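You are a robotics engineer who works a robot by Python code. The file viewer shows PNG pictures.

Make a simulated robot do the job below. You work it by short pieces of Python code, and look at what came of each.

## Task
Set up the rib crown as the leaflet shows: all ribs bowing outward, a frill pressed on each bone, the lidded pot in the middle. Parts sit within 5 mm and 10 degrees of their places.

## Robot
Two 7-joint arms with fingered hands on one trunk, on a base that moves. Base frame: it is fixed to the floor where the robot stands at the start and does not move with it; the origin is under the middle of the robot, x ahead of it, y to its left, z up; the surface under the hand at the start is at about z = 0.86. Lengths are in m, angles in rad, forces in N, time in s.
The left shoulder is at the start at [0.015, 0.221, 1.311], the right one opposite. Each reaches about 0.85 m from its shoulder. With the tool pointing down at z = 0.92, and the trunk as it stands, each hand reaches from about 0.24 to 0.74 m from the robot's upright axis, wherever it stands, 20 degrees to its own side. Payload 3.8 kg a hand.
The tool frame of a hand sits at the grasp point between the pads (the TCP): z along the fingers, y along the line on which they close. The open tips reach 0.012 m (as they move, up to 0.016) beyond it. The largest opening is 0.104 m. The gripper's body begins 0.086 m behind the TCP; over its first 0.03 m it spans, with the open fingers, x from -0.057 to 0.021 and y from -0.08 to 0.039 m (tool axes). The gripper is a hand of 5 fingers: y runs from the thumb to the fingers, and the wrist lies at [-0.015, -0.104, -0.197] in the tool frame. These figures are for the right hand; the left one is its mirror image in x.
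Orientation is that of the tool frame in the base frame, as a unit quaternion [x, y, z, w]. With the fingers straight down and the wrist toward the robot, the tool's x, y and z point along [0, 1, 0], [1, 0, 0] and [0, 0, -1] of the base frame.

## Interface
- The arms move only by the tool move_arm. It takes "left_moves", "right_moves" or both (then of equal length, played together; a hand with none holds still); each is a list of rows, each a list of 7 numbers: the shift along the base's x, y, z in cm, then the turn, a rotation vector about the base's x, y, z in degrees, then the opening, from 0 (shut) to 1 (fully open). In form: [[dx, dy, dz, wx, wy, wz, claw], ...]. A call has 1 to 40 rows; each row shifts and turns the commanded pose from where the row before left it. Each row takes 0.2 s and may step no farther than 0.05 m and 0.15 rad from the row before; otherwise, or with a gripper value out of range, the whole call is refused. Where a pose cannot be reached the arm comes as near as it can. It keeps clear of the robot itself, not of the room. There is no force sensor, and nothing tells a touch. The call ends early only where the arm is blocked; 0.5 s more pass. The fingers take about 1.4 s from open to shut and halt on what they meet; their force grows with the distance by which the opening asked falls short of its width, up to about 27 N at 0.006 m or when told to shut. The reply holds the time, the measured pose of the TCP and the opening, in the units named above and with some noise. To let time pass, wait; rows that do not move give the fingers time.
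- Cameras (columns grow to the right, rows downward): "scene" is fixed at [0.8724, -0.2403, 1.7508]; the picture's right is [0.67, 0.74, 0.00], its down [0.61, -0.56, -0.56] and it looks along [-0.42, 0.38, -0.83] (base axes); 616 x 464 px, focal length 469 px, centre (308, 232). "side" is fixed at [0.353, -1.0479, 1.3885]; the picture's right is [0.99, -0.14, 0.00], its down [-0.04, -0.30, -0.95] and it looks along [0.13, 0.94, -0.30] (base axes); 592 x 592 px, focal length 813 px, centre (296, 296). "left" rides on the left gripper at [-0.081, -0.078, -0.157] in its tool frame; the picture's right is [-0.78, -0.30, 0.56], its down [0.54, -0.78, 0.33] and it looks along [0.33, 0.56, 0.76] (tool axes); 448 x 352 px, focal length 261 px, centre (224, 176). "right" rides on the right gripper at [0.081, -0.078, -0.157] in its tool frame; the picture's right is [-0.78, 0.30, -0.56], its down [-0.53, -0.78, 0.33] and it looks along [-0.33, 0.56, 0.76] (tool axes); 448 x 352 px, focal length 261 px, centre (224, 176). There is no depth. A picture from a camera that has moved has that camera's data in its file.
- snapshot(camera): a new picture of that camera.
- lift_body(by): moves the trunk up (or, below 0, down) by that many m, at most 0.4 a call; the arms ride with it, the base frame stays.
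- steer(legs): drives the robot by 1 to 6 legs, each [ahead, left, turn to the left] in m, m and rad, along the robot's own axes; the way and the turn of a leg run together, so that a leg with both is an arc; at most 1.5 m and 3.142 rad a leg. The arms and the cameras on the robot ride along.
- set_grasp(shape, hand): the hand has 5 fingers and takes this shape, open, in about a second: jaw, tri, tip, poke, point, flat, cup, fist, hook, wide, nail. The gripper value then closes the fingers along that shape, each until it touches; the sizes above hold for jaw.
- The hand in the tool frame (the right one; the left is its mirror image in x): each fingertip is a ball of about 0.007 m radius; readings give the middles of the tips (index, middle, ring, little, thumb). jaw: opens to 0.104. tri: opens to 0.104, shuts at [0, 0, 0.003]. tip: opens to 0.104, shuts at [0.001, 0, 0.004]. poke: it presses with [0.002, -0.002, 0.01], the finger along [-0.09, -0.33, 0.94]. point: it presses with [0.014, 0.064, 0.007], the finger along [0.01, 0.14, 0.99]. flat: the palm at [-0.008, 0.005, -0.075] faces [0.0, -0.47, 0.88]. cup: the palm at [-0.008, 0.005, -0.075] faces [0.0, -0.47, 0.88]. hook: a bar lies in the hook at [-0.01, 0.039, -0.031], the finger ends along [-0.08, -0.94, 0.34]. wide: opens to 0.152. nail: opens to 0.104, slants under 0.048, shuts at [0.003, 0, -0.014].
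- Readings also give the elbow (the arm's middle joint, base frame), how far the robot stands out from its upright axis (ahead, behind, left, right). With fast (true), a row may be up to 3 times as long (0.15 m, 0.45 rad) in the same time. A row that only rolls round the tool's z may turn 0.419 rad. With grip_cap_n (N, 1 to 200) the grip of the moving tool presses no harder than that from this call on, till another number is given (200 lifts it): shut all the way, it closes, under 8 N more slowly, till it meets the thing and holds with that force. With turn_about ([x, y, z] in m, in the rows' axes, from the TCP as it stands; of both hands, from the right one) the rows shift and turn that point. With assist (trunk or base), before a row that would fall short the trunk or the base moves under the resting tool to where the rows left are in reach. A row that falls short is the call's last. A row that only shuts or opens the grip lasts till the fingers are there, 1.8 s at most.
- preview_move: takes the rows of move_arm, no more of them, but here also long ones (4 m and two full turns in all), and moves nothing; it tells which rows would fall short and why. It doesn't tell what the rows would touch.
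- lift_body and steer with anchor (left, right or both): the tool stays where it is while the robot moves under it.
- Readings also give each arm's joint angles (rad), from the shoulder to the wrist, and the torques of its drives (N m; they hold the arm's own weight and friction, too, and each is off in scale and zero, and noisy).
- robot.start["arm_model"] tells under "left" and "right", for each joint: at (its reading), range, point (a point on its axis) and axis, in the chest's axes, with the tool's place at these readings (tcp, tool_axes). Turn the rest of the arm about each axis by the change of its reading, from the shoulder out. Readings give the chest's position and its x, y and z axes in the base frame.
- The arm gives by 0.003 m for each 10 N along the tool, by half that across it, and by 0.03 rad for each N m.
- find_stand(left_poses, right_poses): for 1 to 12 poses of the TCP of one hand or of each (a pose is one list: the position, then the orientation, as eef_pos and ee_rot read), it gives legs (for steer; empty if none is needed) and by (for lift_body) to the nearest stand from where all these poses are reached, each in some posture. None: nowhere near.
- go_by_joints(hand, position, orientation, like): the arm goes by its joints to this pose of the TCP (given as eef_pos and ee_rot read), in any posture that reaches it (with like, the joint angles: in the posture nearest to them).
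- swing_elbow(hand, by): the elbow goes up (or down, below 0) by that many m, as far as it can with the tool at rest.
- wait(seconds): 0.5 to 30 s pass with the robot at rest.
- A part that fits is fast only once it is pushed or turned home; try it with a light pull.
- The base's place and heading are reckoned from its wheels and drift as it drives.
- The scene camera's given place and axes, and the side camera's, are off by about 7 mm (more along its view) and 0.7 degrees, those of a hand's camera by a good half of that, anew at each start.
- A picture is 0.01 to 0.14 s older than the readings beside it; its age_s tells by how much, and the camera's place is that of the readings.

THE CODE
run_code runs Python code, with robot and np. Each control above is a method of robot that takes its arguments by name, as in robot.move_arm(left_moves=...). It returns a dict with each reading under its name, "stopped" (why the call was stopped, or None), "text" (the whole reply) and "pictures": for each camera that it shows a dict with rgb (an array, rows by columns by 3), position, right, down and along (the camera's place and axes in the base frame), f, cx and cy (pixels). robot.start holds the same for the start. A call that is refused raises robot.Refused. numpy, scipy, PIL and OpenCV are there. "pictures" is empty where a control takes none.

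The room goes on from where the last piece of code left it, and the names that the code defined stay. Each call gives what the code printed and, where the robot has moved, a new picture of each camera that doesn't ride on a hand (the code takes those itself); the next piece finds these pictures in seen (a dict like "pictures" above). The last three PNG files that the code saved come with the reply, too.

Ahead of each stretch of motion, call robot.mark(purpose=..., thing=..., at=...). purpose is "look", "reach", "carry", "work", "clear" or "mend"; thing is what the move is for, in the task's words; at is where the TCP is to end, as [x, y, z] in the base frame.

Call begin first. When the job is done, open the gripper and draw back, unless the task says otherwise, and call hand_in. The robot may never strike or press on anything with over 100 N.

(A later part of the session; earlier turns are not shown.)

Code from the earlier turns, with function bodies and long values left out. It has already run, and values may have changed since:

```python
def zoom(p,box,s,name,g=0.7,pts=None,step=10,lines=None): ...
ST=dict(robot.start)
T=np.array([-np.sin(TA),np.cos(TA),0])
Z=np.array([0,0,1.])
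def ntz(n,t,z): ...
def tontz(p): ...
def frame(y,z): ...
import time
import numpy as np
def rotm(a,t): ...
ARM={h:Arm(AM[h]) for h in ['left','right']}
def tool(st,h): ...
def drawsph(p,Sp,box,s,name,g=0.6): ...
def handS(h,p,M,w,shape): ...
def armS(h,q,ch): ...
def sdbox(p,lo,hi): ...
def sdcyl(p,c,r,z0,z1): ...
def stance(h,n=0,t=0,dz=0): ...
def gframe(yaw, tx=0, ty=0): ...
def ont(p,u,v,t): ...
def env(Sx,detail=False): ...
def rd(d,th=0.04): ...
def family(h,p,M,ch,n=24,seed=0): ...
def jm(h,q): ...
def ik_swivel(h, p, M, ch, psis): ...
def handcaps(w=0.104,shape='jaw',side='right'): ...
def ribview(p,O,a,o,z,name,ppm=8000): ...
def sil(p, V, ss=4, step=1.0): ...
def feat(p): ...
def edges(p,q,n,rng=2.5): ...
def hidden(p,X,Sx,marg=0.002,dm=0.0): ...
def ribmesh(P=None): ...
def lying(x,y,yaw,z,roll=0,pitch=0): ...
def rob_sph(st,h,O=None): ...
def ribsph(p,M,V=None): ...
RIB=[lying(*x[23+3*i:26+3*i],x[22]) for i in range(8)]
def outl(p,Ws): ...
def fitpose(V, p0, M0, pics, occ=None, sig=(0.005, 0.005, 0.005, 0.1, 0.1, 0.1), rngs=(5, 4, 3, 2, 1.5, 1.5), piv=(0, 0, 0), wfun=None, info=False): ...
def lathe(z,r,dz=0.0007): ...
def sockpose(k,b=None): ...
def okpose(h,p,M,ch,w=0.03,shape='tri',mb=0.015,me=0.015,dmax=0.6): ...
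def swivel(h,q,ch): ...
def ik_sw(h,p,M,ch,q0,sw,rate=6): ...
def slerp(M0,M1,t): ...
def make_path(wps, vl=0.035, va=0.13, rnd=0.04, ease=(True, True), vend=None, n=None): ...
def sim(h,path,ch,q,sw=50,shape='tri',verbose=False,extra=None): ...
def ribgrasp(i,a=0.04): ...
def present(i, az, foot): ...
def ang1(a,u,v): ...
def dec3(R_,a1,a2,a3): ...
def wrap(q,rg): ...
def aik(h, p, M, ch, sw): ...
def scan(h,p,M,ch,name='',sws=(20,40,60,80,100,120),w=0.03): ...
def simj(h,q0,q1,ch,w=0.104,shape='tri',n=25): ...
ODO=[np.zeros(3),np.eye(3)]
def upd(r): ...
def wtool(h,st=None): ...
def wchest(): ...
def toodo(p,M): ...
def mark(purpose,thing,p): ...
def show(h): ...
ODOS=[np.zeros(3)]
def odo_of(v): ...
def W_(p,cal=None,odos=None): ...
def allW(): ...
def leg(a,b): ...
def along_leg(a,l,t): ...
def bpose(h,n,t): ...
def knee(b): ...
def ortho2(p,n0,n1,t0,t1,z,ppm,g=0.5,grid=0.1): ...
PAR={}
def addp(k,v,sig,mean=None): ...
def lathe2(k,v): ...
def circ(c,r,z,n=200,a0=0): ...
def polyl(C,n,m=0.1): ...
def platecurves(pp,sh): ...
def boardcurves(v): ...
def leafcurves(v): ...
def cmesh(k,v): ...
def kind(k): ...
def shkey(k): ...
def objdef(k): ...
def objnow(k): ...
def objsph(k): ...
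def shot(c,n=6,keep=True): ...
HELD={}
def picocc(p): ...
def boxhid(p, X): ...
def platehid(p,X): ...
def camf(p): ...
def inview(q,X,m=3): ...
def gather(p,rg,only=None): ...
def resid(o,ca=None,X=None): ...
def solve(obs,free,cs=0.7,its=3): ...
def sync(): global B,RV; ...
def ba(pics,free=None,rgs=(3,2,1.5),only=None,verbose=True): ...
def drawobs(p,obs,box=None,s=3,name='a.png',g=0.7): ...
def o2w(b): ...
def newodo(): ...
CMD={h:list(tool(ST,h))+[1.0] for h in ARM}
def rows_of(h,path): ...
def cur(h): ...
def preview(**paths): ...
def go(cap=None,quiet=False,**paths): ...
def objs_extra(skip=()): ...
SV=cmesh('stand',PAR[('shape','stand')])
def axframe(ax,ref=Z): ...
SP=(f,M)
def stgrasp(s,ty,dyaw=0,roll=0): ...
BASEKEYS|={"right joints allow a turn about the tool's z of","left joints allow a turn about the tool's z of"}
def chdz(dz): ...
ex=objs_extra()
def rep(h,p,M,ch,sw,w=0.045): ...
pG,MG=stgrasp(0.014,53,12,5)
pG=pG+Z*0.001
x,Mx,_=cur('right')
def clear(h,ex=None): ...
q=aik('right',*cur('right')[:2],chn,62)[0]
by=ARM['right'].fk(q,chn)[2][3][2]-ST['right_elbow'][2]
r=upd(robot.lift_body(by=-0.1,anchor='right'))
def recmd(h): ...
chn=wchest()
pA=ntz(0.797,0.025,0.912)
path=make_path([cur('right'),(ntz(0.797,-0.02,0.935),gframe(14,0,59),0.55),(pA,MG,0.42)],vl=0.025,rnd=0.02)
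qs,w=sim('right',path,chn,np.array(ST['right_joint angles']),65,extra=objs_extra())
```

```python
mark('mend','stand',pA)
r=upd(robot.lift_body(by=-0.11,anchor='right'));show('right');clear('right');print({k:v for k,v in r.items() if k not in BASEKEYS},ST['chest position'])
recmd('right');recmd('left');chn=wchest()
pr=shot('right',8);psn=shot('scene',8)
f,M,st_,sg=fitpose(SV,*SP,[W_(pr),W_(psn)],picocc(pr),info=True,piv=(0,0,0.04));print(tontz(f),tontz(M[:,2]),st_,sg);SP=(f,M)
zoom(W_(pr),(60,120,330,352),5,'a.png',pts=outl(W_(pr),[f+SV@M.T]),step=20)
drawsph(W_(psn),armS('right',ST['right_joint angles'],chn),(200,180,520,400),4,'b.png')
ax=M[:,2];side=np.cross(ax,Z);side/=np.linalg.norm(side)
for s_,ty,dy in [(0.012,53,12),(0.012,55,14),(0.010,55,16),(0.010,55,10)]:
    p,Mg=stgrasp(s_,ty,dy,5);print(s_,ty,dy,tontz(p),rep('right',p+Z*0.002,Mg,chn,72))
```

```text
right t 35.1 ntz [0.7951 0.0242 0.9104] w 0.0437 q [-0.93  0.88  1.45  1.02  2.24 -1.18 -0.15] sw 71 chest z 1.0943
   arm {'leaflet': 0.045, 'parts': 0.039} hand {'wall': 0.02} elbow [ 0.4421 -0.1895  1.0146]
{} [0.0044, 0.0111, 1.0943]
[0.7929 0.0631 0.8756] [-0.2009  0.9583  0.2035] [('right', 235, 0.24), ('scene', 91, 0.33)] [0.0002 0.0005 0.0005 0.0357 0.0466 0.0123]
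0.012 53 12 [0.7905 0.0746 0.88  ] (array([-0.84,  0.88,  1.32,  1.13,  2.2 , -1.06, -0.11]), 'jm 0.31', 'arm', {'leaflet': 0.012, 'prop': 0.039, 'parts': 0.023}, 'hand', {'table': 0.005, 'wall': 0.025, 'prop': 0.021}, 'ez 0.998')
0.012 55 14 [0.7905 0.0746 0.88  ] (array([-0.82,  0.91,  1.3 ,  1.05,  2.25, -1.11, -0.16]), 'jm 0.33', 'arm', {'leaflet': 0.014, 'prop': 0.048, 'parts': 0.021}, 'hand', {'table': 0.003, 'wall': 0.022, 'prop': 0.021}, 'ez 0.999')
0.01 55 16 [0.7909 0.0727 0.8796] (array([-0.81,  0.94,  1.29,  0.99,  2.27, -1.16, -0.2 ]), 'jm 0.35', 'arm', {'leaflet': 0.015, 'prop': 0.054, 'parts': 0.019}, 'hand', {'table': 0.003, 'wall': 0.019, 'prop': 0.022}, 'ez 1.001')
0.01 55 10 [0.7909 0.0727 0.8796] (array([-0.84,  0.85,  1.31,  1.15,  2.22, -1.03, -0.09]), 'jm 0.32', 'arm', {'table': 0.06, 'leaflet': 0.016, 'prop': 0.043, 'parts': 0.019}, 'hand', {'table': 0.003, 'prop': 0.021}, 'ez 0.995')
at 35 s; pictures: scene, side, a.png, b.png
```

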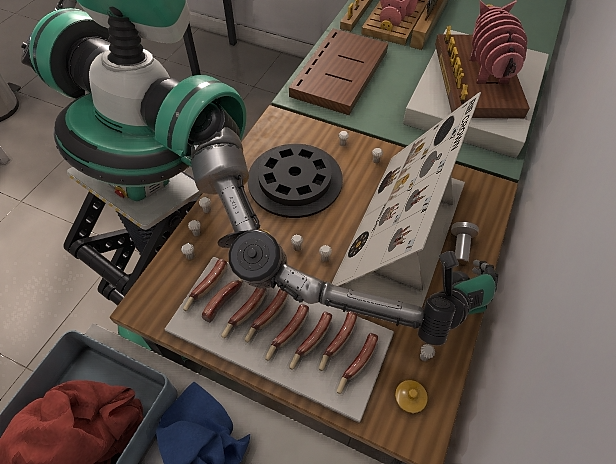

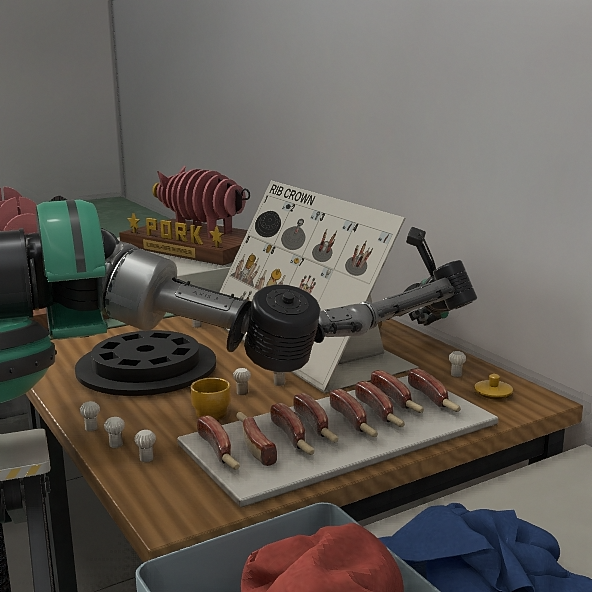

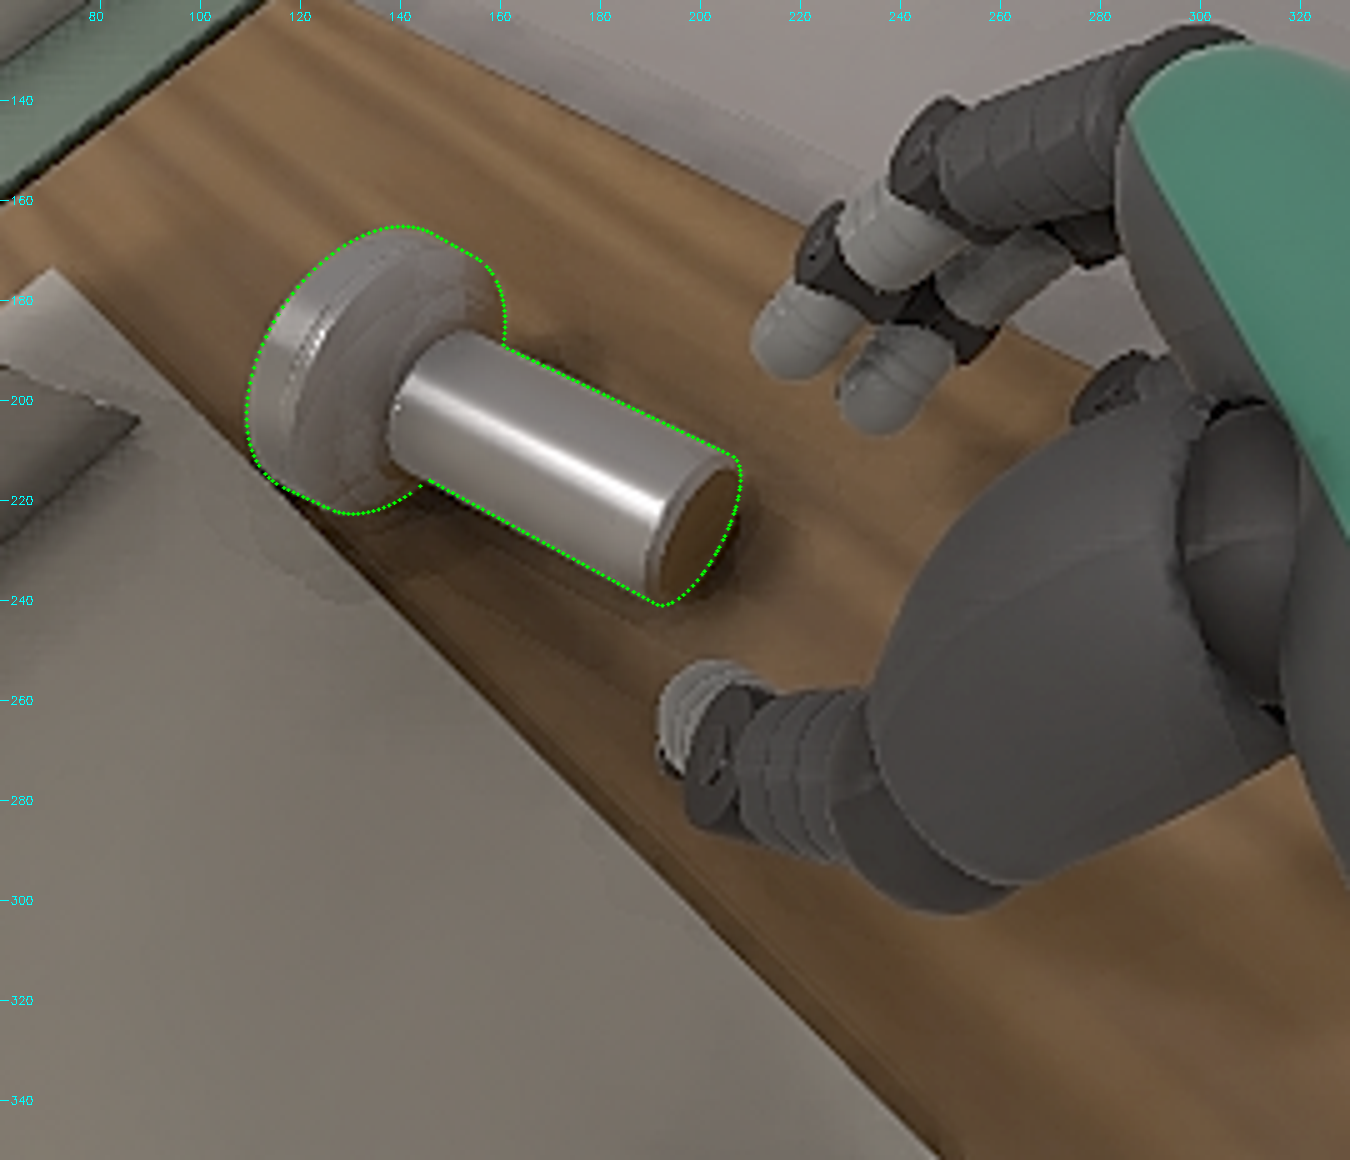

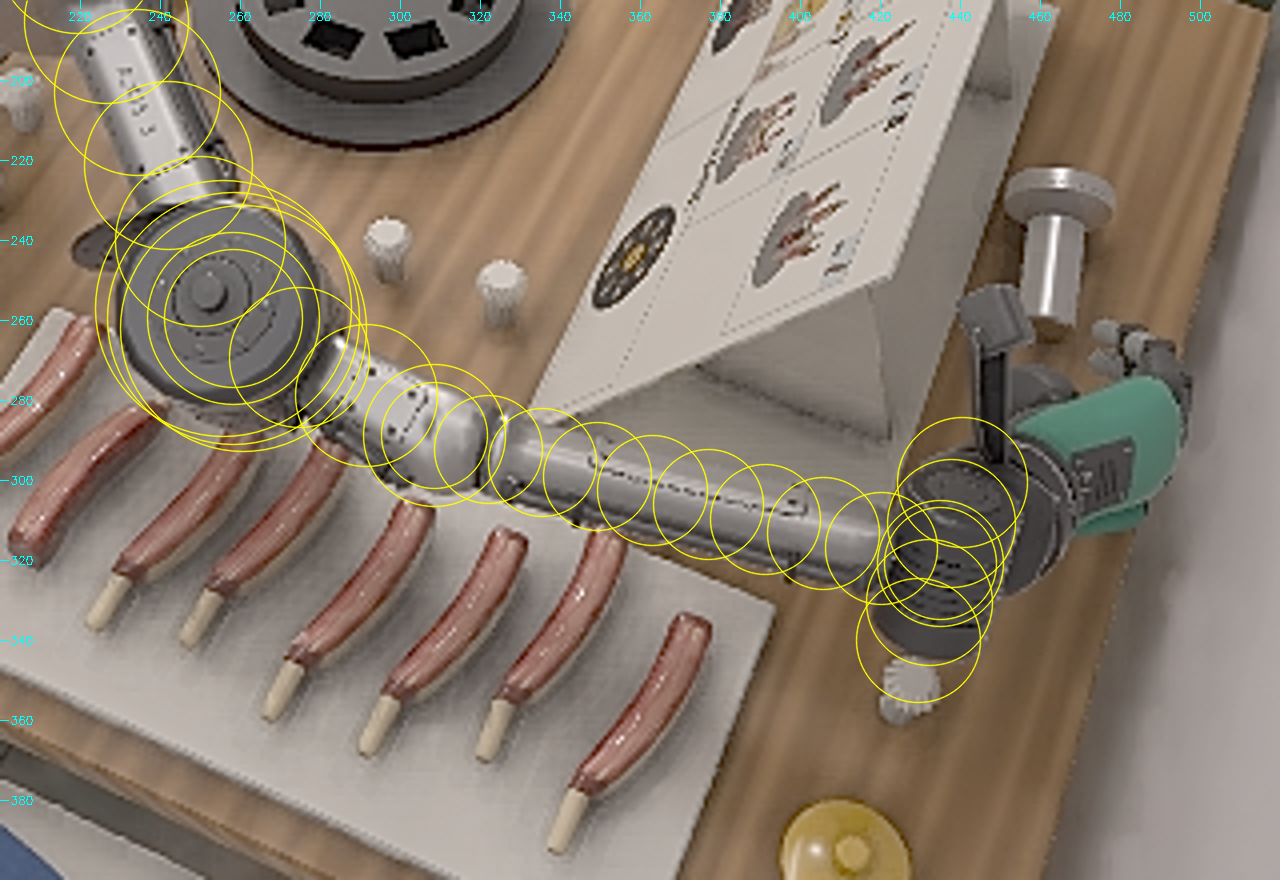

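```python
f=f+np.array([0,0,-0.0008])+T*0.001
pG,MG=stgrasp(0.015,53,10,4);pG=pG+Z*0.001;print(tontz(pG),rep('right',pG,MG,chn,71))
path=make_path([cur('right'),(pG-ax*0.015+Z*0.008,MG,0.42),(pG,MG,0.42)],vl=0.018,rnd=0.012)
mark('mend','stand',pG);go(right=path);clear('right')
pr=shot('right',6,keep=False);zoom(W_(pr),(100,130,330,330),5,'a.png',pts=outl(W_(pr),[SP[0]+SV@SP[1].T]),step=20)
```

```text
[0.7899 0.0785 0.8808] (array([-0.83,  0.85,  1.32,  1.19,  2.15, -1.01, -0.05]), 'jm 0.32', 'arm', {'table': 0.058, 'leaflet': 0.01, 'prop': 0.031, 'parts': 0.018}, 'hand', {'table': 0.004, 'prop': 0.02}, 'ez 0.993')
right t 36.9 ntz [0.7926 0.0783 0.8811] w 0.0437 q [-0.8   0.85  1.33  1.18  2.11 -1.03 -0.04] sw 69 chest z 1.0941
   err mm [ 2.7 -0.2  0.3] deg [-0.42  0.3   0.13]
   arm {'table': 0.055, 'leaflet': 0.009, 'prop': 0.032, 'parts': 0.015} hand {'table': 0.005, 'wall': 0.025, 'prop': 0.023} elbow [ 0.4401 -0.1826  0.9894]
at 37 s; pictures: scene, side, a.png
```

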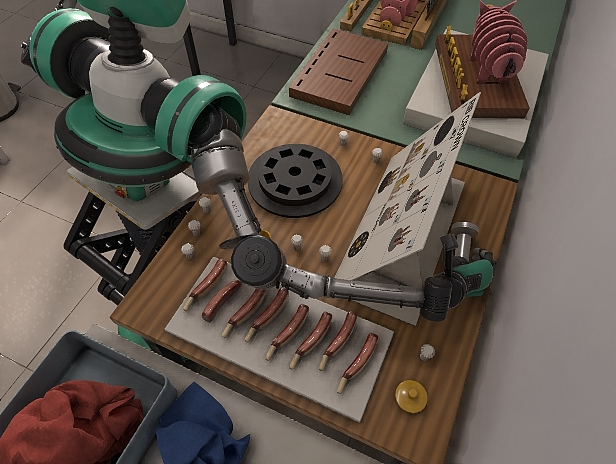

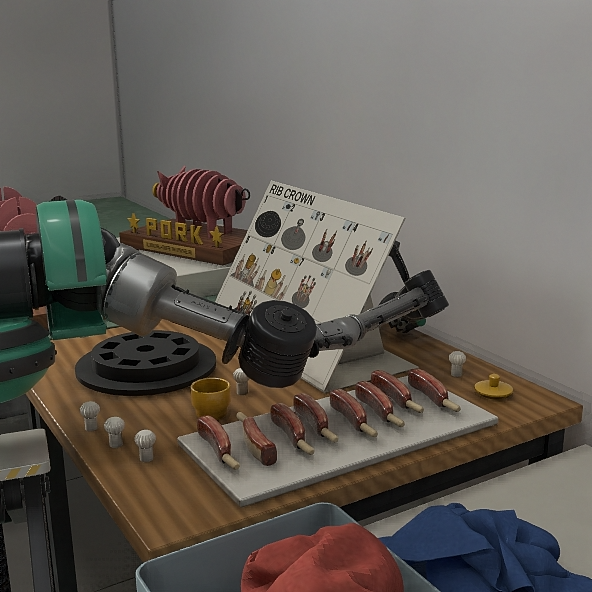

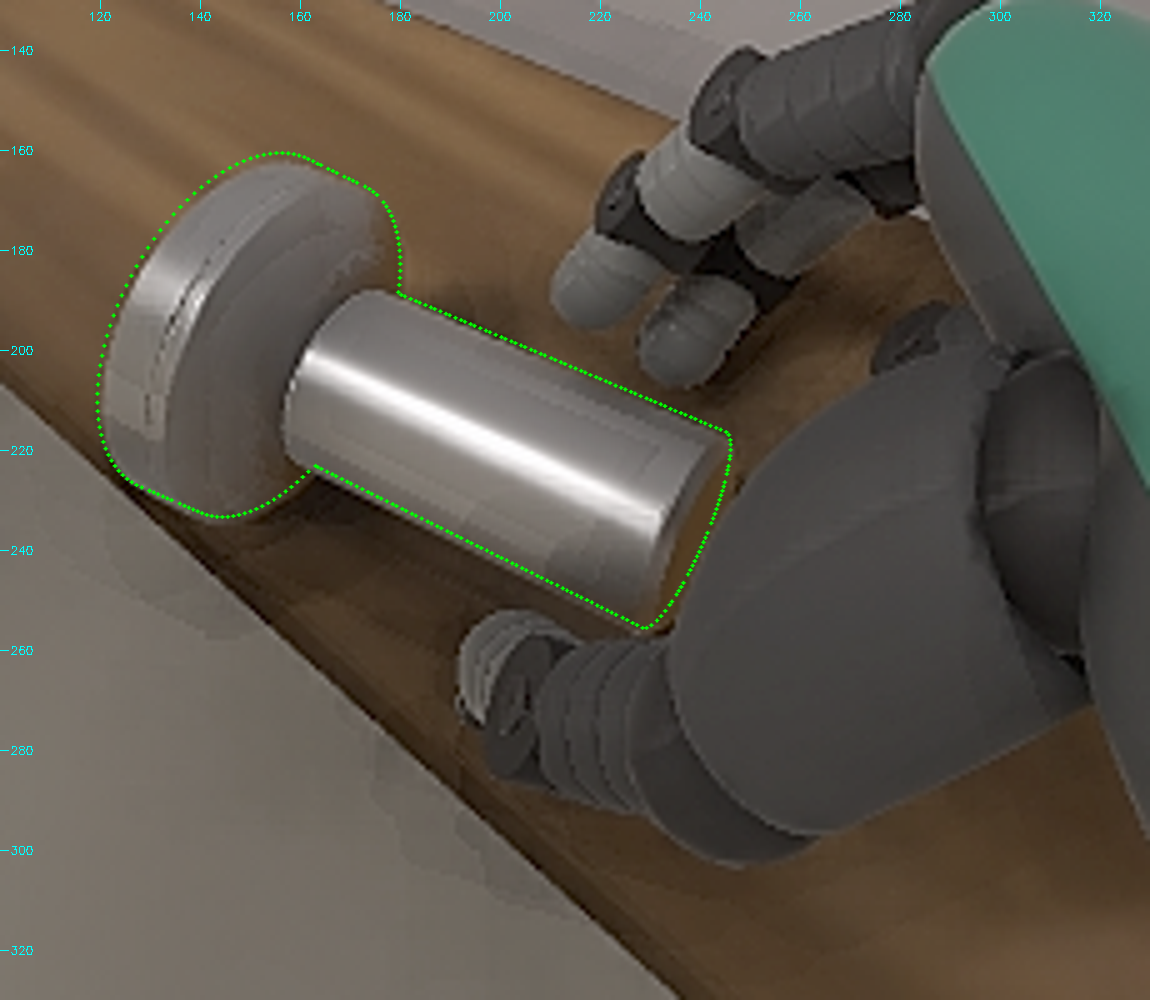

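```python
recmd('right')
mark('mend','stand',pG)
go(right=[(pG,MG,0.36),(pG,MG,0.0)],cap=20);print(ST['right_fingertips'])
pU=ntz(0.797,0.02,0.925)
path=make_path([cur('right'),(pG+Z*0.022-T*0.012,MG,0),(pU,MG,0)],vl=0.02,rnd=0.012)
mark('mend','stand',pU);go(right=path);clear('right');print(ST['right_fingertips'])
pr=shot('right',6,keep=False);psn=shot('scene',6,keep=False)
x,Mt=wtool('right');f0=x+Mt@MG.T@(SP[0]-pG);M0=Mt@MG.T@SP[1]
f,M,st_,sg=fitpose(SV,f0,M0,[W_(pr),W_(psn)],picocc(pr),info=True,piv=(0,0,0.015),sig=(.003,.003,.003,.2,.2,.2),rngs=(7,5,4,3,2,1.5));print(tontz(f),tontz(M[:,2]),st_,sg)
zoom(W_(pr),(100,130,330,330),5,'a.png',pts=outl(W_(pr),[f+SV@M.T]),step=20)
```

```text
right t 38.7 ntz [0.7877 0.0787 0.8808] w 0.0262 q [-0.79  0.83  1.33  1.19  2.11 -1.03 -0.04] sw 69 chest z 1.0941
   err mm [-2.2  0.2 -0. ] deg [0.41 0.05 0.11]
[[0.0093, 0.0224, 0.0044], [-0.0089, 0.0203, 0.0036], [-0.0243, -0.0073, -0.0609], [-0.0358, -0.008, -0.0672], [-0.0005, -0.0174, 0.0021]]
right t 40.5 ntz [0.7946 0.0208 0.925 ] w 0.0245 q [-0.84  0.84  1.53  1.09  2.08 -1.22 -0.05] sw 63 chest z 1.0931
   err mm [-2.4  0.8  0. ] deg [0.23 0.01 0.18]
   arm {'leaflet': 0.044, 'parts': 0.025} hand {'wall': 0.023, 'leaflet': 0.018} elbow [ 0.4342 -0.1905  0.9998]
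[[0.0087, 0.019, 0.0034], [-0.0097, 0.0196, 0.0045], [-0.0248, -0.0044, -0.0655], [-0.037, -0.0057, -0.0713], [0.0007, -0.0178, 0.0027]]
[ 0.7991 -0.0014  0.9111] [-0.2848  0.8472  0.4485] [('right', 74, 1.1), ('scene', 39, 0.43)] [0.0006 0.0018 0.0017 0.0706 0.0913 0.045 ]
at 41 s; pictures: scene, side, a.png
```

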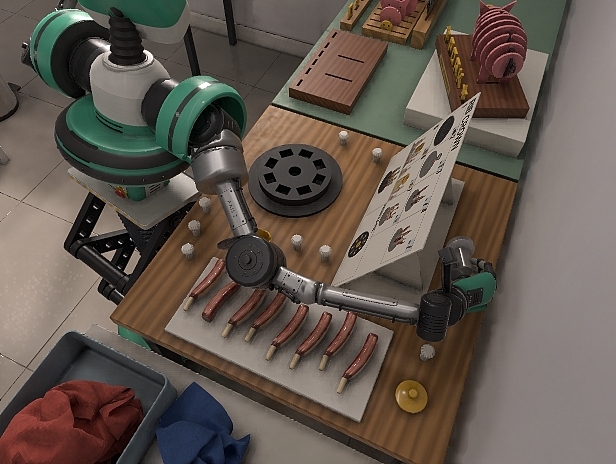

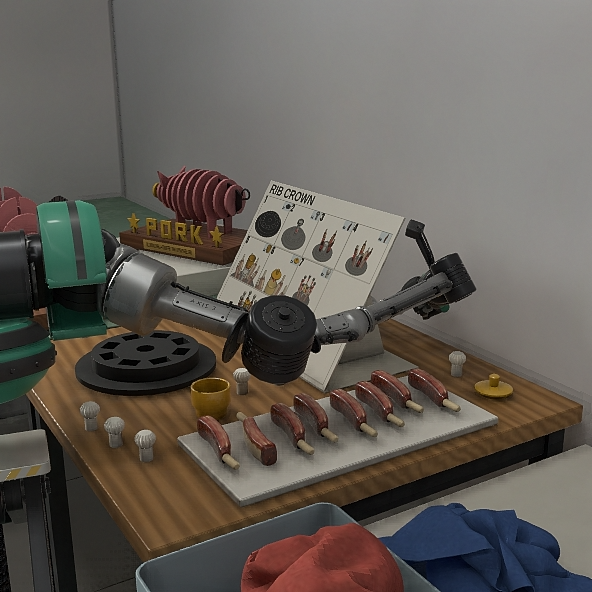

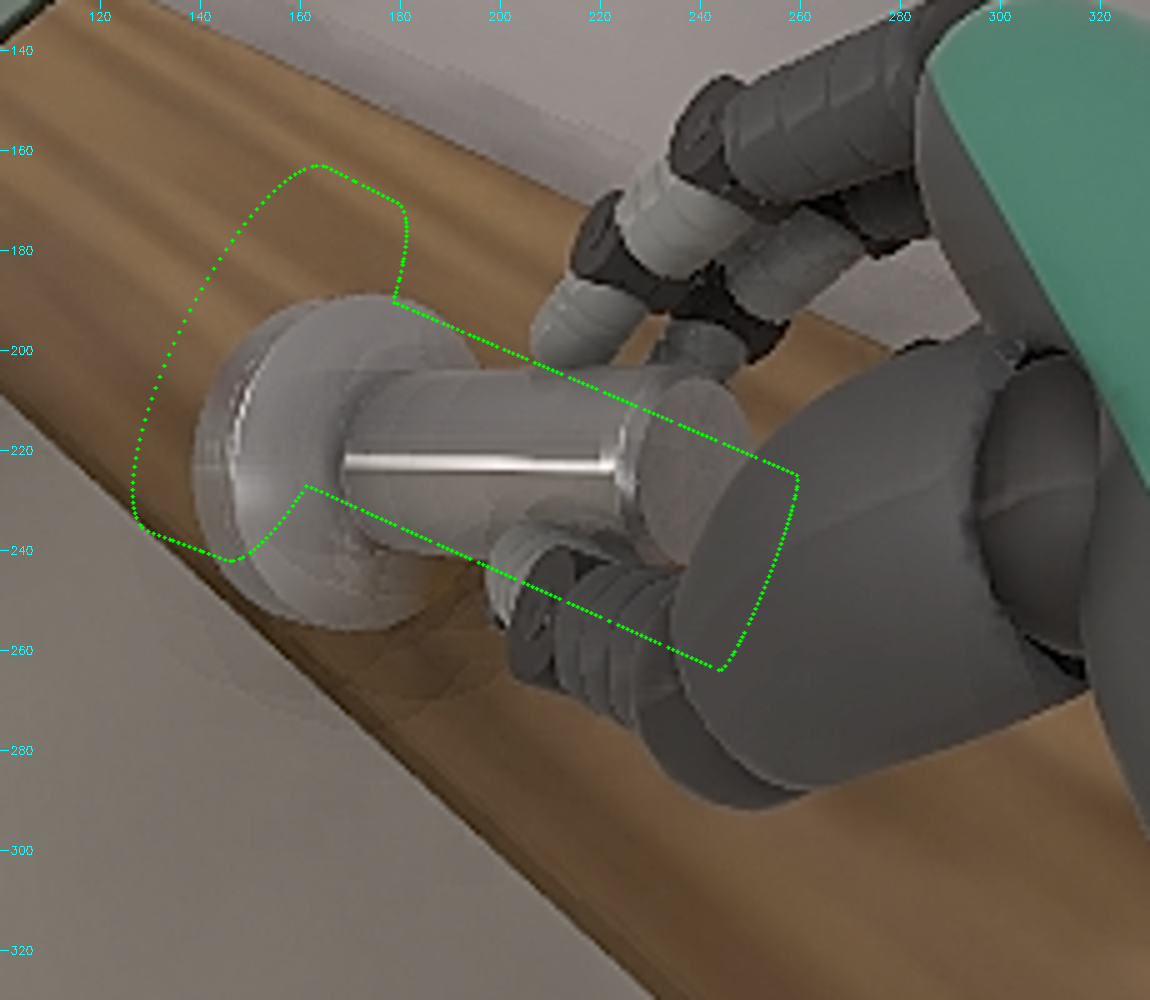

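```python
best=[]
for ty in (-10,0,10,20):
    a_=Mt@rotm([0,1,0],np.radians(ty))@[0,0,1.]
    f,M,st_,sg=fitpose(SV,x-a_*0.013,axframe(a_),[W_(pr),W_(psn)],picocc(pr),info=True,piv=(0,0,0.015),sig=(.003,.003,.003,.2,.2,.2),rngs=(6,4,3,2,1.5));print(ty,Mt.T@(f-x),Mt.T@M[:,2],st_,(f+SV.reshape(-1,3)@M.T)[:,2].min());best.append((st_[0][2],f,M))
_,f,M=min(best,key=lambda b:b[0])
zoom(W_(pr),(100,130,330,330),5,'a.png',pts=outl(W_(pr),[f+SV@M.T]),step=20);print(ST['right_joint torques'])
```

```text
-10 [-0.0028  0.0046 -0.0137] [-0.0183 -0.2268  0.9738] [('right', 74, 0.83), ('scene', 10, 0.57)] 0.8586500583994157
0 [-0.0014 -0.0002 -0.0145] [0.0486 0.019  0.9986] [('right', 96, 0.82), ('scene', 21, 0.46)] 0.8626250544981403
10 [-0.0061  0.002  -0.0112] [0.2054 0.1105 0.9724] [('right', 107, 0.76), ('scene', 24, 0.88)] 0.8660854857486155
20 [-0.0049 -0.     -0.0144] [0.2806 0.0949 0.9551] [('right', 160, 0.22), ('scene', 43, 0.56)] 0.873849495992397
[-5.08, 13.89, 5.12, 2.94, 0.98, 0.54, 0.07]
at 41 s; pictures: a.png
```

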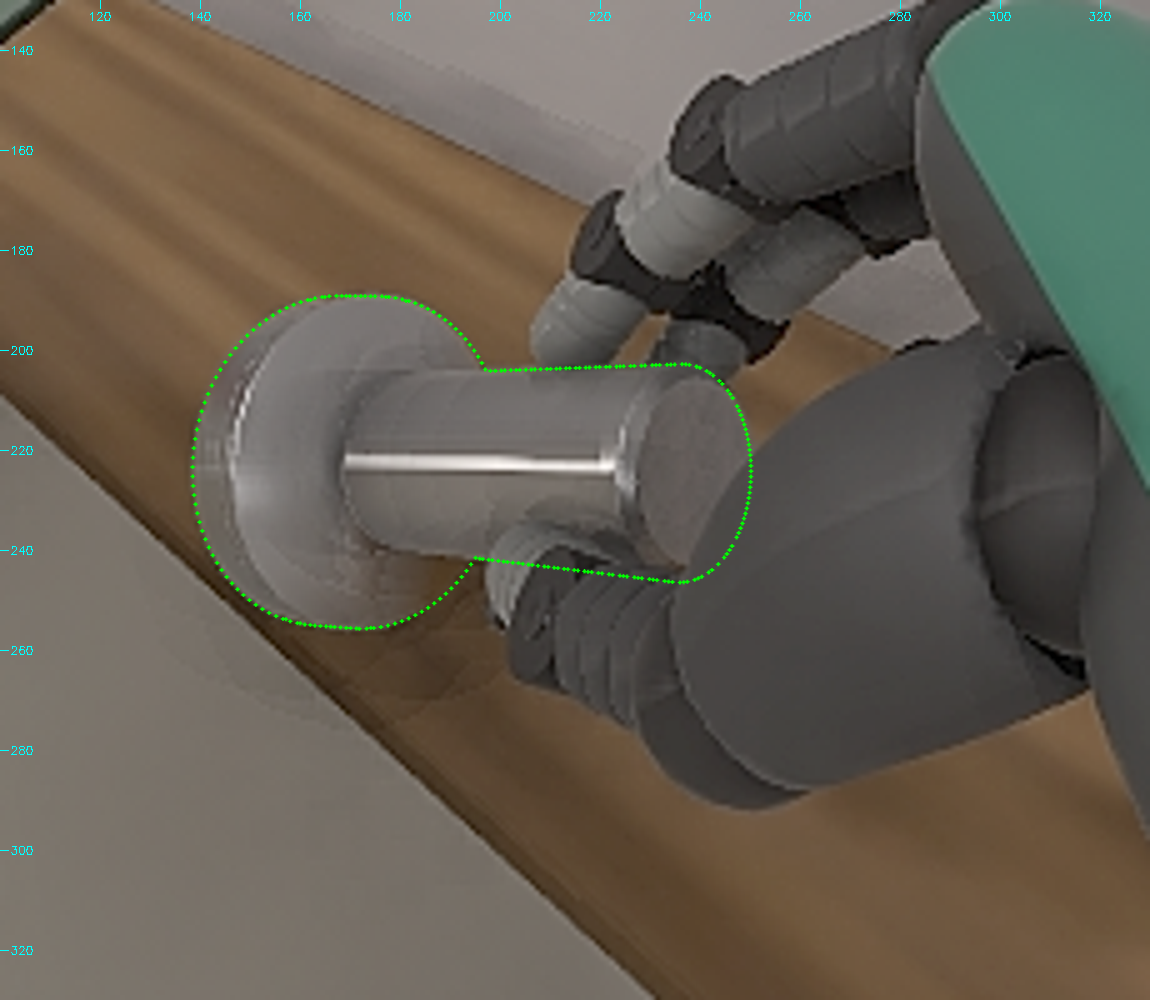

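```python
HELD['right']=('stand',Mt.T@(f-x),Mt.T@M)
def body(Sx,ch):
    p=(Sx[:,:3]-ch[0])@ch[1]
    return min((sdcyl(p,[0.0,0],0.15,-0.17,-0.02)-Sx[:,3]).min(),(sdcyl(p,[0.02,0],0.10,-0.02,0.45)-Sx[:,3]).min(),(sdbox(p,[-0.11,-0.147,-0.6],[0.1,0.147,-0.23])-Sx[:,3]).min())
def qual(h,p,M,ch,sws=(30,50,70),w=0.03):
    hs=handS(h,p,M,w,'tri');out=[]
    if body(hs,ch)<0.03: return -1
    for sw in sws:
        Q=aik(h,p,M,ch,sw)
        if not Q: return -1
        q=Q[0];a=armS(h,q,ch);out.append(min(jm(h,q),q[3]-0.45,abs(q[5])-0.15) if body(a[5:],ch)>0.02 and env(a)>0.02 else -0.5)
    return sorted(out)[len(out)//2]
def ribgrasp(i,a=0.04):
    f,M=RIB[i];sg=1 if i==1 else -1
    c=f+M@[0.0015,0,a];nrm=M@[np.cos(0.13),0,-np.sin(0.13)]
    return c+Z*0.003,frame(sg*nrm,-Z)
t0=time.time()
for st in [(10,-0.04,0,0),(10,-0.02,0,0.04),(20,-0.05,0,0),(20,-0.05,0,0.04),(28,-0.06,0,0),(28,-0.06,0,0.04)]:
    ch=stance(*st);print(st,'ribs',[round(float(qual('right',*ribgrasp(i),ch)),2) for i in range(8)])
    for k in (0,2,4,6):
        c,Ms=sockpose(k);p=c+Ms[:,0]*0.0215;p[2]=0.995;ok=[y for y in range(-120,121,15) if min(qual('left',p,gframe(y),ch),qual('left',p+Z*0.05,gframe(y),ch))>0.12];print('   sock',k,ok)
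    for Hh in [(0.42,-0.03,1.0),(0.46,0.0,1.0)]:
        print('   H',Hh,'R',[az for az in range(180,361,15) if qual('right',*present(4,az,ntz(*Hh)),ch)>0.12],'R1',[az for az in range(-90,91,15) if qual('right',*present(1,az,ntz(*Hh)),ch)>0.12],'L',[y for y in range(-120,121,15) if qual('left',ntz(*Hh)+Z*0.125,gframe(y),ch)>0.12])
print(time.time()-t0)
```

```text
(10, -0.04, 0, 0) ribs [0.21, 0.32, 0.52, 0.68, 0.86, 0.82, 0.67, 0.22]
   sock 0 [-120, -105, -90, -75, -60, -45, -30, -15, 0, 15, 30]
   sock 2 [-105, -90, -75, -60, -45, -30, -15, 0, 15, 30]
   sock 4 [-120, -105, -90, -75, -60]
   sock 6 [-120, -105, -90, -75, -60, -45, -30, -15, 0, 15]
   H (0.42, -0.03, 1.0) R [225, 240, 255, 270] R1 [0, 15, 30, 45, 60] L [-120, -105, -90, -75, -60, -45, -30, -15, 0]
   H (0.46, 0.0, 1.0) R [210, 225, 240, 255, 270] R1 [-30, 0, 15, 30, 45] L [-120, -105, -90, -75, -60, -45, -30, -15, 0, 15]
(10, -0.02, 0, 0.04) ribs [0.28, 0.38, 0.56, 0.71, 0.82, 0.81, 0.67, 0.25]
   sock 0 [-120, -105, -90, -75, -60, -45, -30, -15, 0, 15, 30]
   sock 2 [-120, -105, -90, -75, -60, -45, -30, -15, 0, 15, 30]
   sock 4 [-120, -105, -90, -75, -60]
   sock 6 [-120, -105, -90, -75, -60, -45, -30, -15, 0, 15]
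   H (0.42, -0.03, 1.0) R [225, 240, 255, 270, 285] R1 [-60, -45, -30, 0, 15, 30, 45, 60] L [-120, -105, -90, -75, -60, -45, -30, -15, 0]
   H (0.46, 0.0, 1.0) R [210, 225, 240, 255, 270, 285] R1 [-30, 0, 15, 30, 45] L [-120, -105, -90, -75, -60, -45, -30, -15, 0, 15]
(20, -0.05, 0, 0) ribs [0.15, 0.25, 0.44, 0.58, 0.79, 0.87, 0.83, 0.48]
   sock 0 [-105, -90, -75, -60, -45, -30, -15, 0, 15, 30, 45]
   sock 2 [-105, -90, -75, -60, -45, -30, -15, 0, 15, 30]
   sock 4 [-120, -105, -90, -75, -60, -45, -30, -15, 0, 15]
   sock 6 [-120, -105, -90, -75, -60, -45, -30, -15, 0, 15]
   H (0.42, -0.03, 1.0) R [225, 240, 255, 270] R1 [0, 15, 30, 45, 60] L [-105, -90, -75, -60, -45, -30, -15, 0, 15]
   H (0.46, 0.0, 1.0) R [225, 240, 255, 270] R1 [0, 15, 30, 45, 60] L [-90, -75, -60, -45, -30, -15, 0, 15, 30]
(20, -0.05, 0, 0.04) ribs [0.27, 0.37, 0.54, 0.69, 0.83, 0.82, 0.71, 0.31]
   sock 0 [-90, -75, -60, -45, -30, -15, 0, 15, 30, 45]
   sock 2 [-120, -105, -90, -75, -60, -45, -30, -15, 0, 15, 30, 45]
   sock 4 [-120, -105, -90, -75, -60, -45, -30, -15, 0, 15]
   sock 6 [-120, -105, -90, -75, -60, -45, -30, -15, 0, 15, 30]
   H (0.42, -0.03, 1.0) R [225, 240, 255, 270, 285] R1 [-60, -45, -30, 0, 15, 30, 45, 60] L [-105, -90, -75, -60, -45, -30, -15, 0, 15, 30]
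   H (0.46, 0.0, 1.0) R [210, 225, 240, 255, 270, 285] R1 [-60, -45, -30, 0, 15, 30, 45] L [-90, -75, -60, -45, -30, -15, 0, 15, 30]
(28, -0.06, 0, 0) ribs [0.11, 0.22, 0.39, 0.53, 0.72, 0.86, 0.86, 0.61]
   sock 0 [-75, -60, -45, -30, -15, 0, 15, 30, 45, 60]
   sock 2 [-105, -90, -75, -60, -45, -30, -15, 0, 15, 30, 45]
   sock 4 [-120, -105, -90, -75, -60, -45, -30, -15, 0, 15]
   sock 6 [-120, -105, -90, -75, -60, -45, -30, -15, 0, 15, 30]
   H (0.42, -0.03, 1.0) R [225, 240, 255, 270] R1 [-15, 0, 15, 30, 45, 60] L [-75, -60, -45, -30, -15]
   H (0.46, 0.0, 1.0) R [225, 240, 255, 270] R1 [0, 15, 30, 45, 60] L [-60, -45, -30, -15]
(28, -0.06, 0, 0.04) ribs [0.23, 0.33, 0.49, 0.63, 0.8, 0.82, 0.76, 0.46]
   sock 0 [-75, -60, -45, -30, -15, 0, 15, 30, 45, 60]
   sock 2 [-120, -105, -90, -75, -60, -45, -30, -15, 0, 15, 30, 45]
   sock 4 [-120, -105, -90, -75, -60, -45, -30, -15, 0, 15, 30]
   sock 6 [-120, -105, -90, -75, -60, -45, -30, -15, 0, 15, 30]
   H (0.42, -0.03, 1.0) R [225, 240, 255, 270, 285] R1 [-60, -45, -30, -15, 0, 15, 30, 45, 60] L [-75, -60, -45, -30, -15, 0]
   H (0.46, 0.0, 1.0) R [225, 240, 255, 270, 285] R1 [-60, -45, -30, 0, 15, 30, 45, 60] L [-60, -45, -30, -15, 0]
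15.15830111503601
at 41 s; pictures: none, as the robot has not moved
```

```python
mark('mend','stand',cur('right')[0])
r=upd(robot.lift_body(by=0.125,anchor='right'));show('right');clear('right');print({k:v for k,v in r.items() if k not in BASEKEYS})
chn=wchest()
def heldS(h,p,M):
    kd,pr_,Mr=HELD[h];V=cmesh(kd,PAR['ribshape' if kd=='rib' else('shape',kd)])[::5];c=V.mean(1)
    return np.c_[p+(pr_+c@Mr.T)@M.T,np.linalg.norm(V-c[:,None],axis=-1).max(1)]
pE=ntz(0.60,-0.16,1.13);ME=gframe(10,0,65)
path=make_path([cur('right'),(ntz(0.795,-0.045,0.955),gframe(13,0,58),0),(ntz(0.785,-0.085,1.05),gframe(10,0,60),0),(ntz(0.78,-0.10,1.19),gframe(8,0,62),0),(ntz(0.62,-0.13,1.20),gframe(8,0,65),0)],vl=0.03,rnd=0.04)
qs,w=sim('right',path,chn,np.array(ST['right_joint angles']),50,extra=objs_extra());print(len(path),w,np.round(qs[-1],2))
print([round(env(heldS('right',p,M),True)['leaflet'],3) for p,M,o in path]);print([round(env(handS('right',p,M,0.025,'tri'),True)['leaflet'],3) for p,M,o in path]);print(preview(right=path))
pr=shot('right',6,keep=False);x,Mt=wtool('right')
f,M,st_,sg=fitpose(SV,x+Mt@HELD['right'][1],Mt@HELD['right'][2],[W_(pr)],picocc({**pr,'held':{}}),info=True,piv=(0,0,0.015),sig=(.002,.002,.002,.2,.2,.2),rngs=(5,4,3,2,1.5));print(Mt.T@(f-x),Mt.T@M[:,2],st_)
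```

```text
right t 43.0 ntz [0.7958 0.0204 0.924 ] w 0.0237 q [-0.63  0.86  1.17  0.87  2.04 -1.11 -0.3 ] sw 60 chest z 1.2225
   arm {'leaflet': 0.041} hand {'wall': 0.022, 'leaflet': 0.019} elbow [ 0.439  -0.1856  1.081 ]
{}
19 {'wall': (0.022, 0), 'leaflet': (0.009, 1), 'jm': (0.096, 11), '-err': (-0.0, 18), '-dq': (-0.169, 0)} [-1.01  0.22  2.    1.8   2.11 -1.34  0.48]
[0.135, 0.132, 0.127, 0.116, 0.101, 0.086, 0.07, 0.055, 0.04, 0.035, 0.043, 0.046, 0.035, 0.028, 0.036, 0.053, 0.069, 0.078, 0.082]
[0.016, 0.009, 0.011, 0.025, 0.044, 0.062, 0.047, 0.036, 0.034, 0.042, 0.057, 0.066, 0.06, 0.057, 0.054, 0.064, 0.077, 0.085, 0.088]
{'every row is in reach': ''}
[-0.0054 -0.0003 -0.0133] [0.276  0.0742 0.9583] [('right', 153, 0.21)]
at 43 s; pictures: scene, side
```

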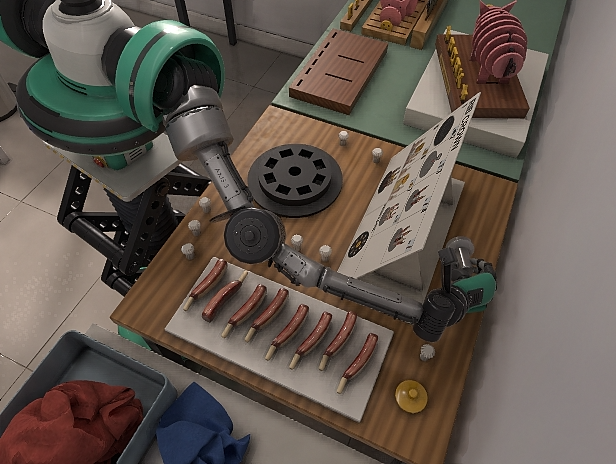

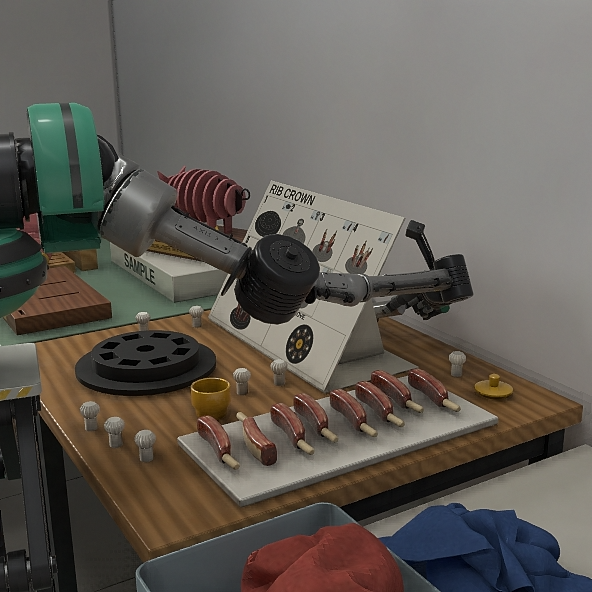

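```python
HELD['right']=('stand',Mt.T@(f-x),Mt.T@M)
path=make_path([cur('right'),(ntz(0.797,-0.035,0.932),gframe(15,0,56),0),(ntz(0.792,-0.075,1.0),gframe(11,0,60),0),(ntz(0.787,-0.085,1.07),gframe(10,0,62),0)],vl=0.028,rnd=0.025)
qs,w=sim('right',path,chn,np.array(ST['right_joint angles']),50,extra=objs_extra());print(len(path),w,np.round(qs[-1],2))
assert w['leaflet'][0]>0.012
mark('mend','stand',path[-1][0]+Z*0.12);go(right=path,cap=200);clear('right')
r=upd(robot.lift_body(by=0.12));show('right');clear('right');print({k:v for k,v in r.items() if k not in BASEKEYS})
recmd('right');recmd('left');chn=wchest()
path=make_path([cur('right'),(ntz(0.74,-0.10,1.205),gframe(9,0,63),0),(ntz(0.60,-0.07,1.19),gframe(8,0,65),0)],vl=0.035,rnd=0.04)
qs,w=sim('right',path,chn,np.array(ST['right_joint angles']),40,extra=objs_extra());print(len(path),w,np.round(qs[-1],2),[round(env(heldS('right',p,M),True)['leaflet'],3) for p,M,o in path])
if min(env(heldS('right',p,M)) for p,M,o in path)>0.015 and w.get('leaflet',[1])[0]>0.02:
    mark('carry','stand',path[-1][0]);go(right=path);clear('right')
```

```text
11 {'wall': (0.022, 0), 'leaflet': (0.014, 1), 'jm': (0.298, 10), '-err': (-0.0, 10), '-dq': (-0.171, 0)} [-0.85  0.68  1.66  1.15  1.95 -1.22  0.1 ]
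right t 45.7 ntz [ 0.7847 -0.0845  1.0695] w 0.023 q [-0.85  0.66  1.66  1.16  1.96 -1.22  0.09] sw 50 chest z 1.225
   err mm [-2.3  0.5 -0.5] deg [-0.07 -0.04  0.02]
   arm {} hand {} elbow [ 0.3899 -0.2471  1.0972]
right t 47.7 ntz [ 0.7853 -0.0851  1.1882] w 0.0225 q [-0.55  0.7   1.77  1.18  1.54 -1.41  0.16] sw 24 chest z 1.3477
   arm {} hand {} elbow [ 0.4027 -0.2073  1.1782]
{}
9 {'jm': (0.381, 1), '-err': (-0.0, 8), '-dq': (-0.181, 0)} [-0.69  0.03  1.75  2.03  1.77 -1.28  0.39] [0.049, 0.044, 0.037, 0.035, 0.046, 0.065, 0.081, 0.091, 0.095]
right t 50.0 ntz [ 0.5985 -0.0703  1.1918] w 0.0235 q [-0.45  0.09  1.86  2.04  1.59 -1.49  0.43] sw 24 chest z 1.3474
   err mm [-1.5 -0.3  1.8] deg [-0.21 -0.26 -0.36]
   arm {} hand {} elbow [ 0.2465 -0.1984  1.0903]
at 50 s; pictures: scene, side
```

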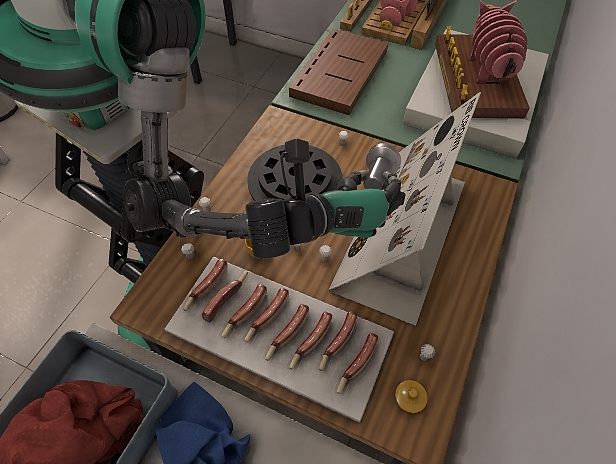

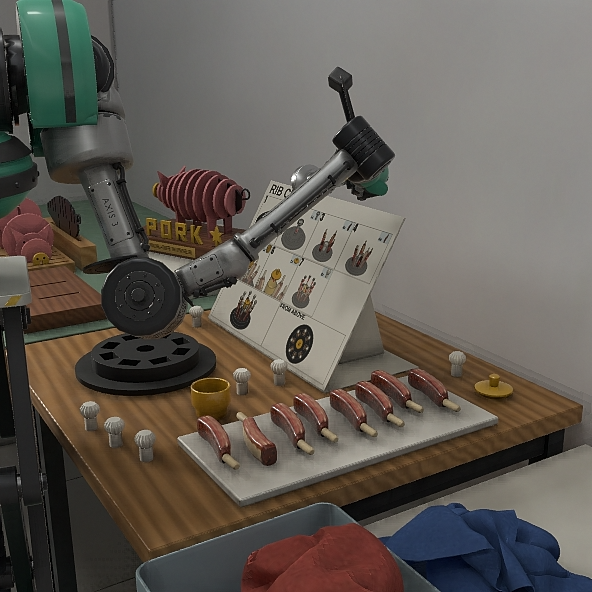

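```python
a=o2w(np.array(ST['robot x, y, heading']));w1=bpose(52,-0.042,-0.003);w2=bpose(20,-0.055,0.003)
legs=[leg(a,w1),leg(w1,w2)];print(legs)
mark('carry','stand',cur('right')[0])
r=upd(robot.steer(legs=legs,anchor='right'));print({k:v for k,v in r.items() if k not in BASEKEYS},ST['robot x, y, heading'],w2,ST['stands out']);newodo();show('right');show('left')
recmd('right');recmd('left')
pr=shot('right',8);pl=shot('left',8);psn=shot('scene',8);pd=shot('side',8)
obs,sg=ba([pr,pl],free=[('odo',3)],rgs=(6,4,3,2,1.5));print(ODOS[-1],sg)
drawobs(pr,obs,name='a.png',s=2);drawobs(pl,obs,name='b.png',s=2)
```

```text
[[5.4164242411357425e-05, 0.04450960557394554, -0.4643297255104284], [-0.007082198581622989, 0.012659201679271813, -0.5585053606381856]]
{} [-0.0484, -0.0178, 0.744] [-0.0519 -0.0186  0.7474] [0.638, 0.372, 0.556, 0.511]
right t 58.9 ntz [ 0.6003 -0.0669  1.1909] w 0.0226 q [ 0.47  0.53  0.17  1.5   1.32 -1.17  0.47] sw 22 chest z 1.3462
left t 58.9 ntz [0.2217 0.5035 1.2269] w 0.1023 q [ 0.31  1.07  0.2   2.08  1.08 -1.64  0.36] sw 52 chest z 1.3462
right 58.9 145 med 0.30 | left 58.9 93 med 0.19 | 
[-0.0008 -0.0003  0.0018] {('odo', 3): array([0.0007, 0.0006, 0.0015])}
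at 59 s; pictures: scene, side, a.png, b.png
```

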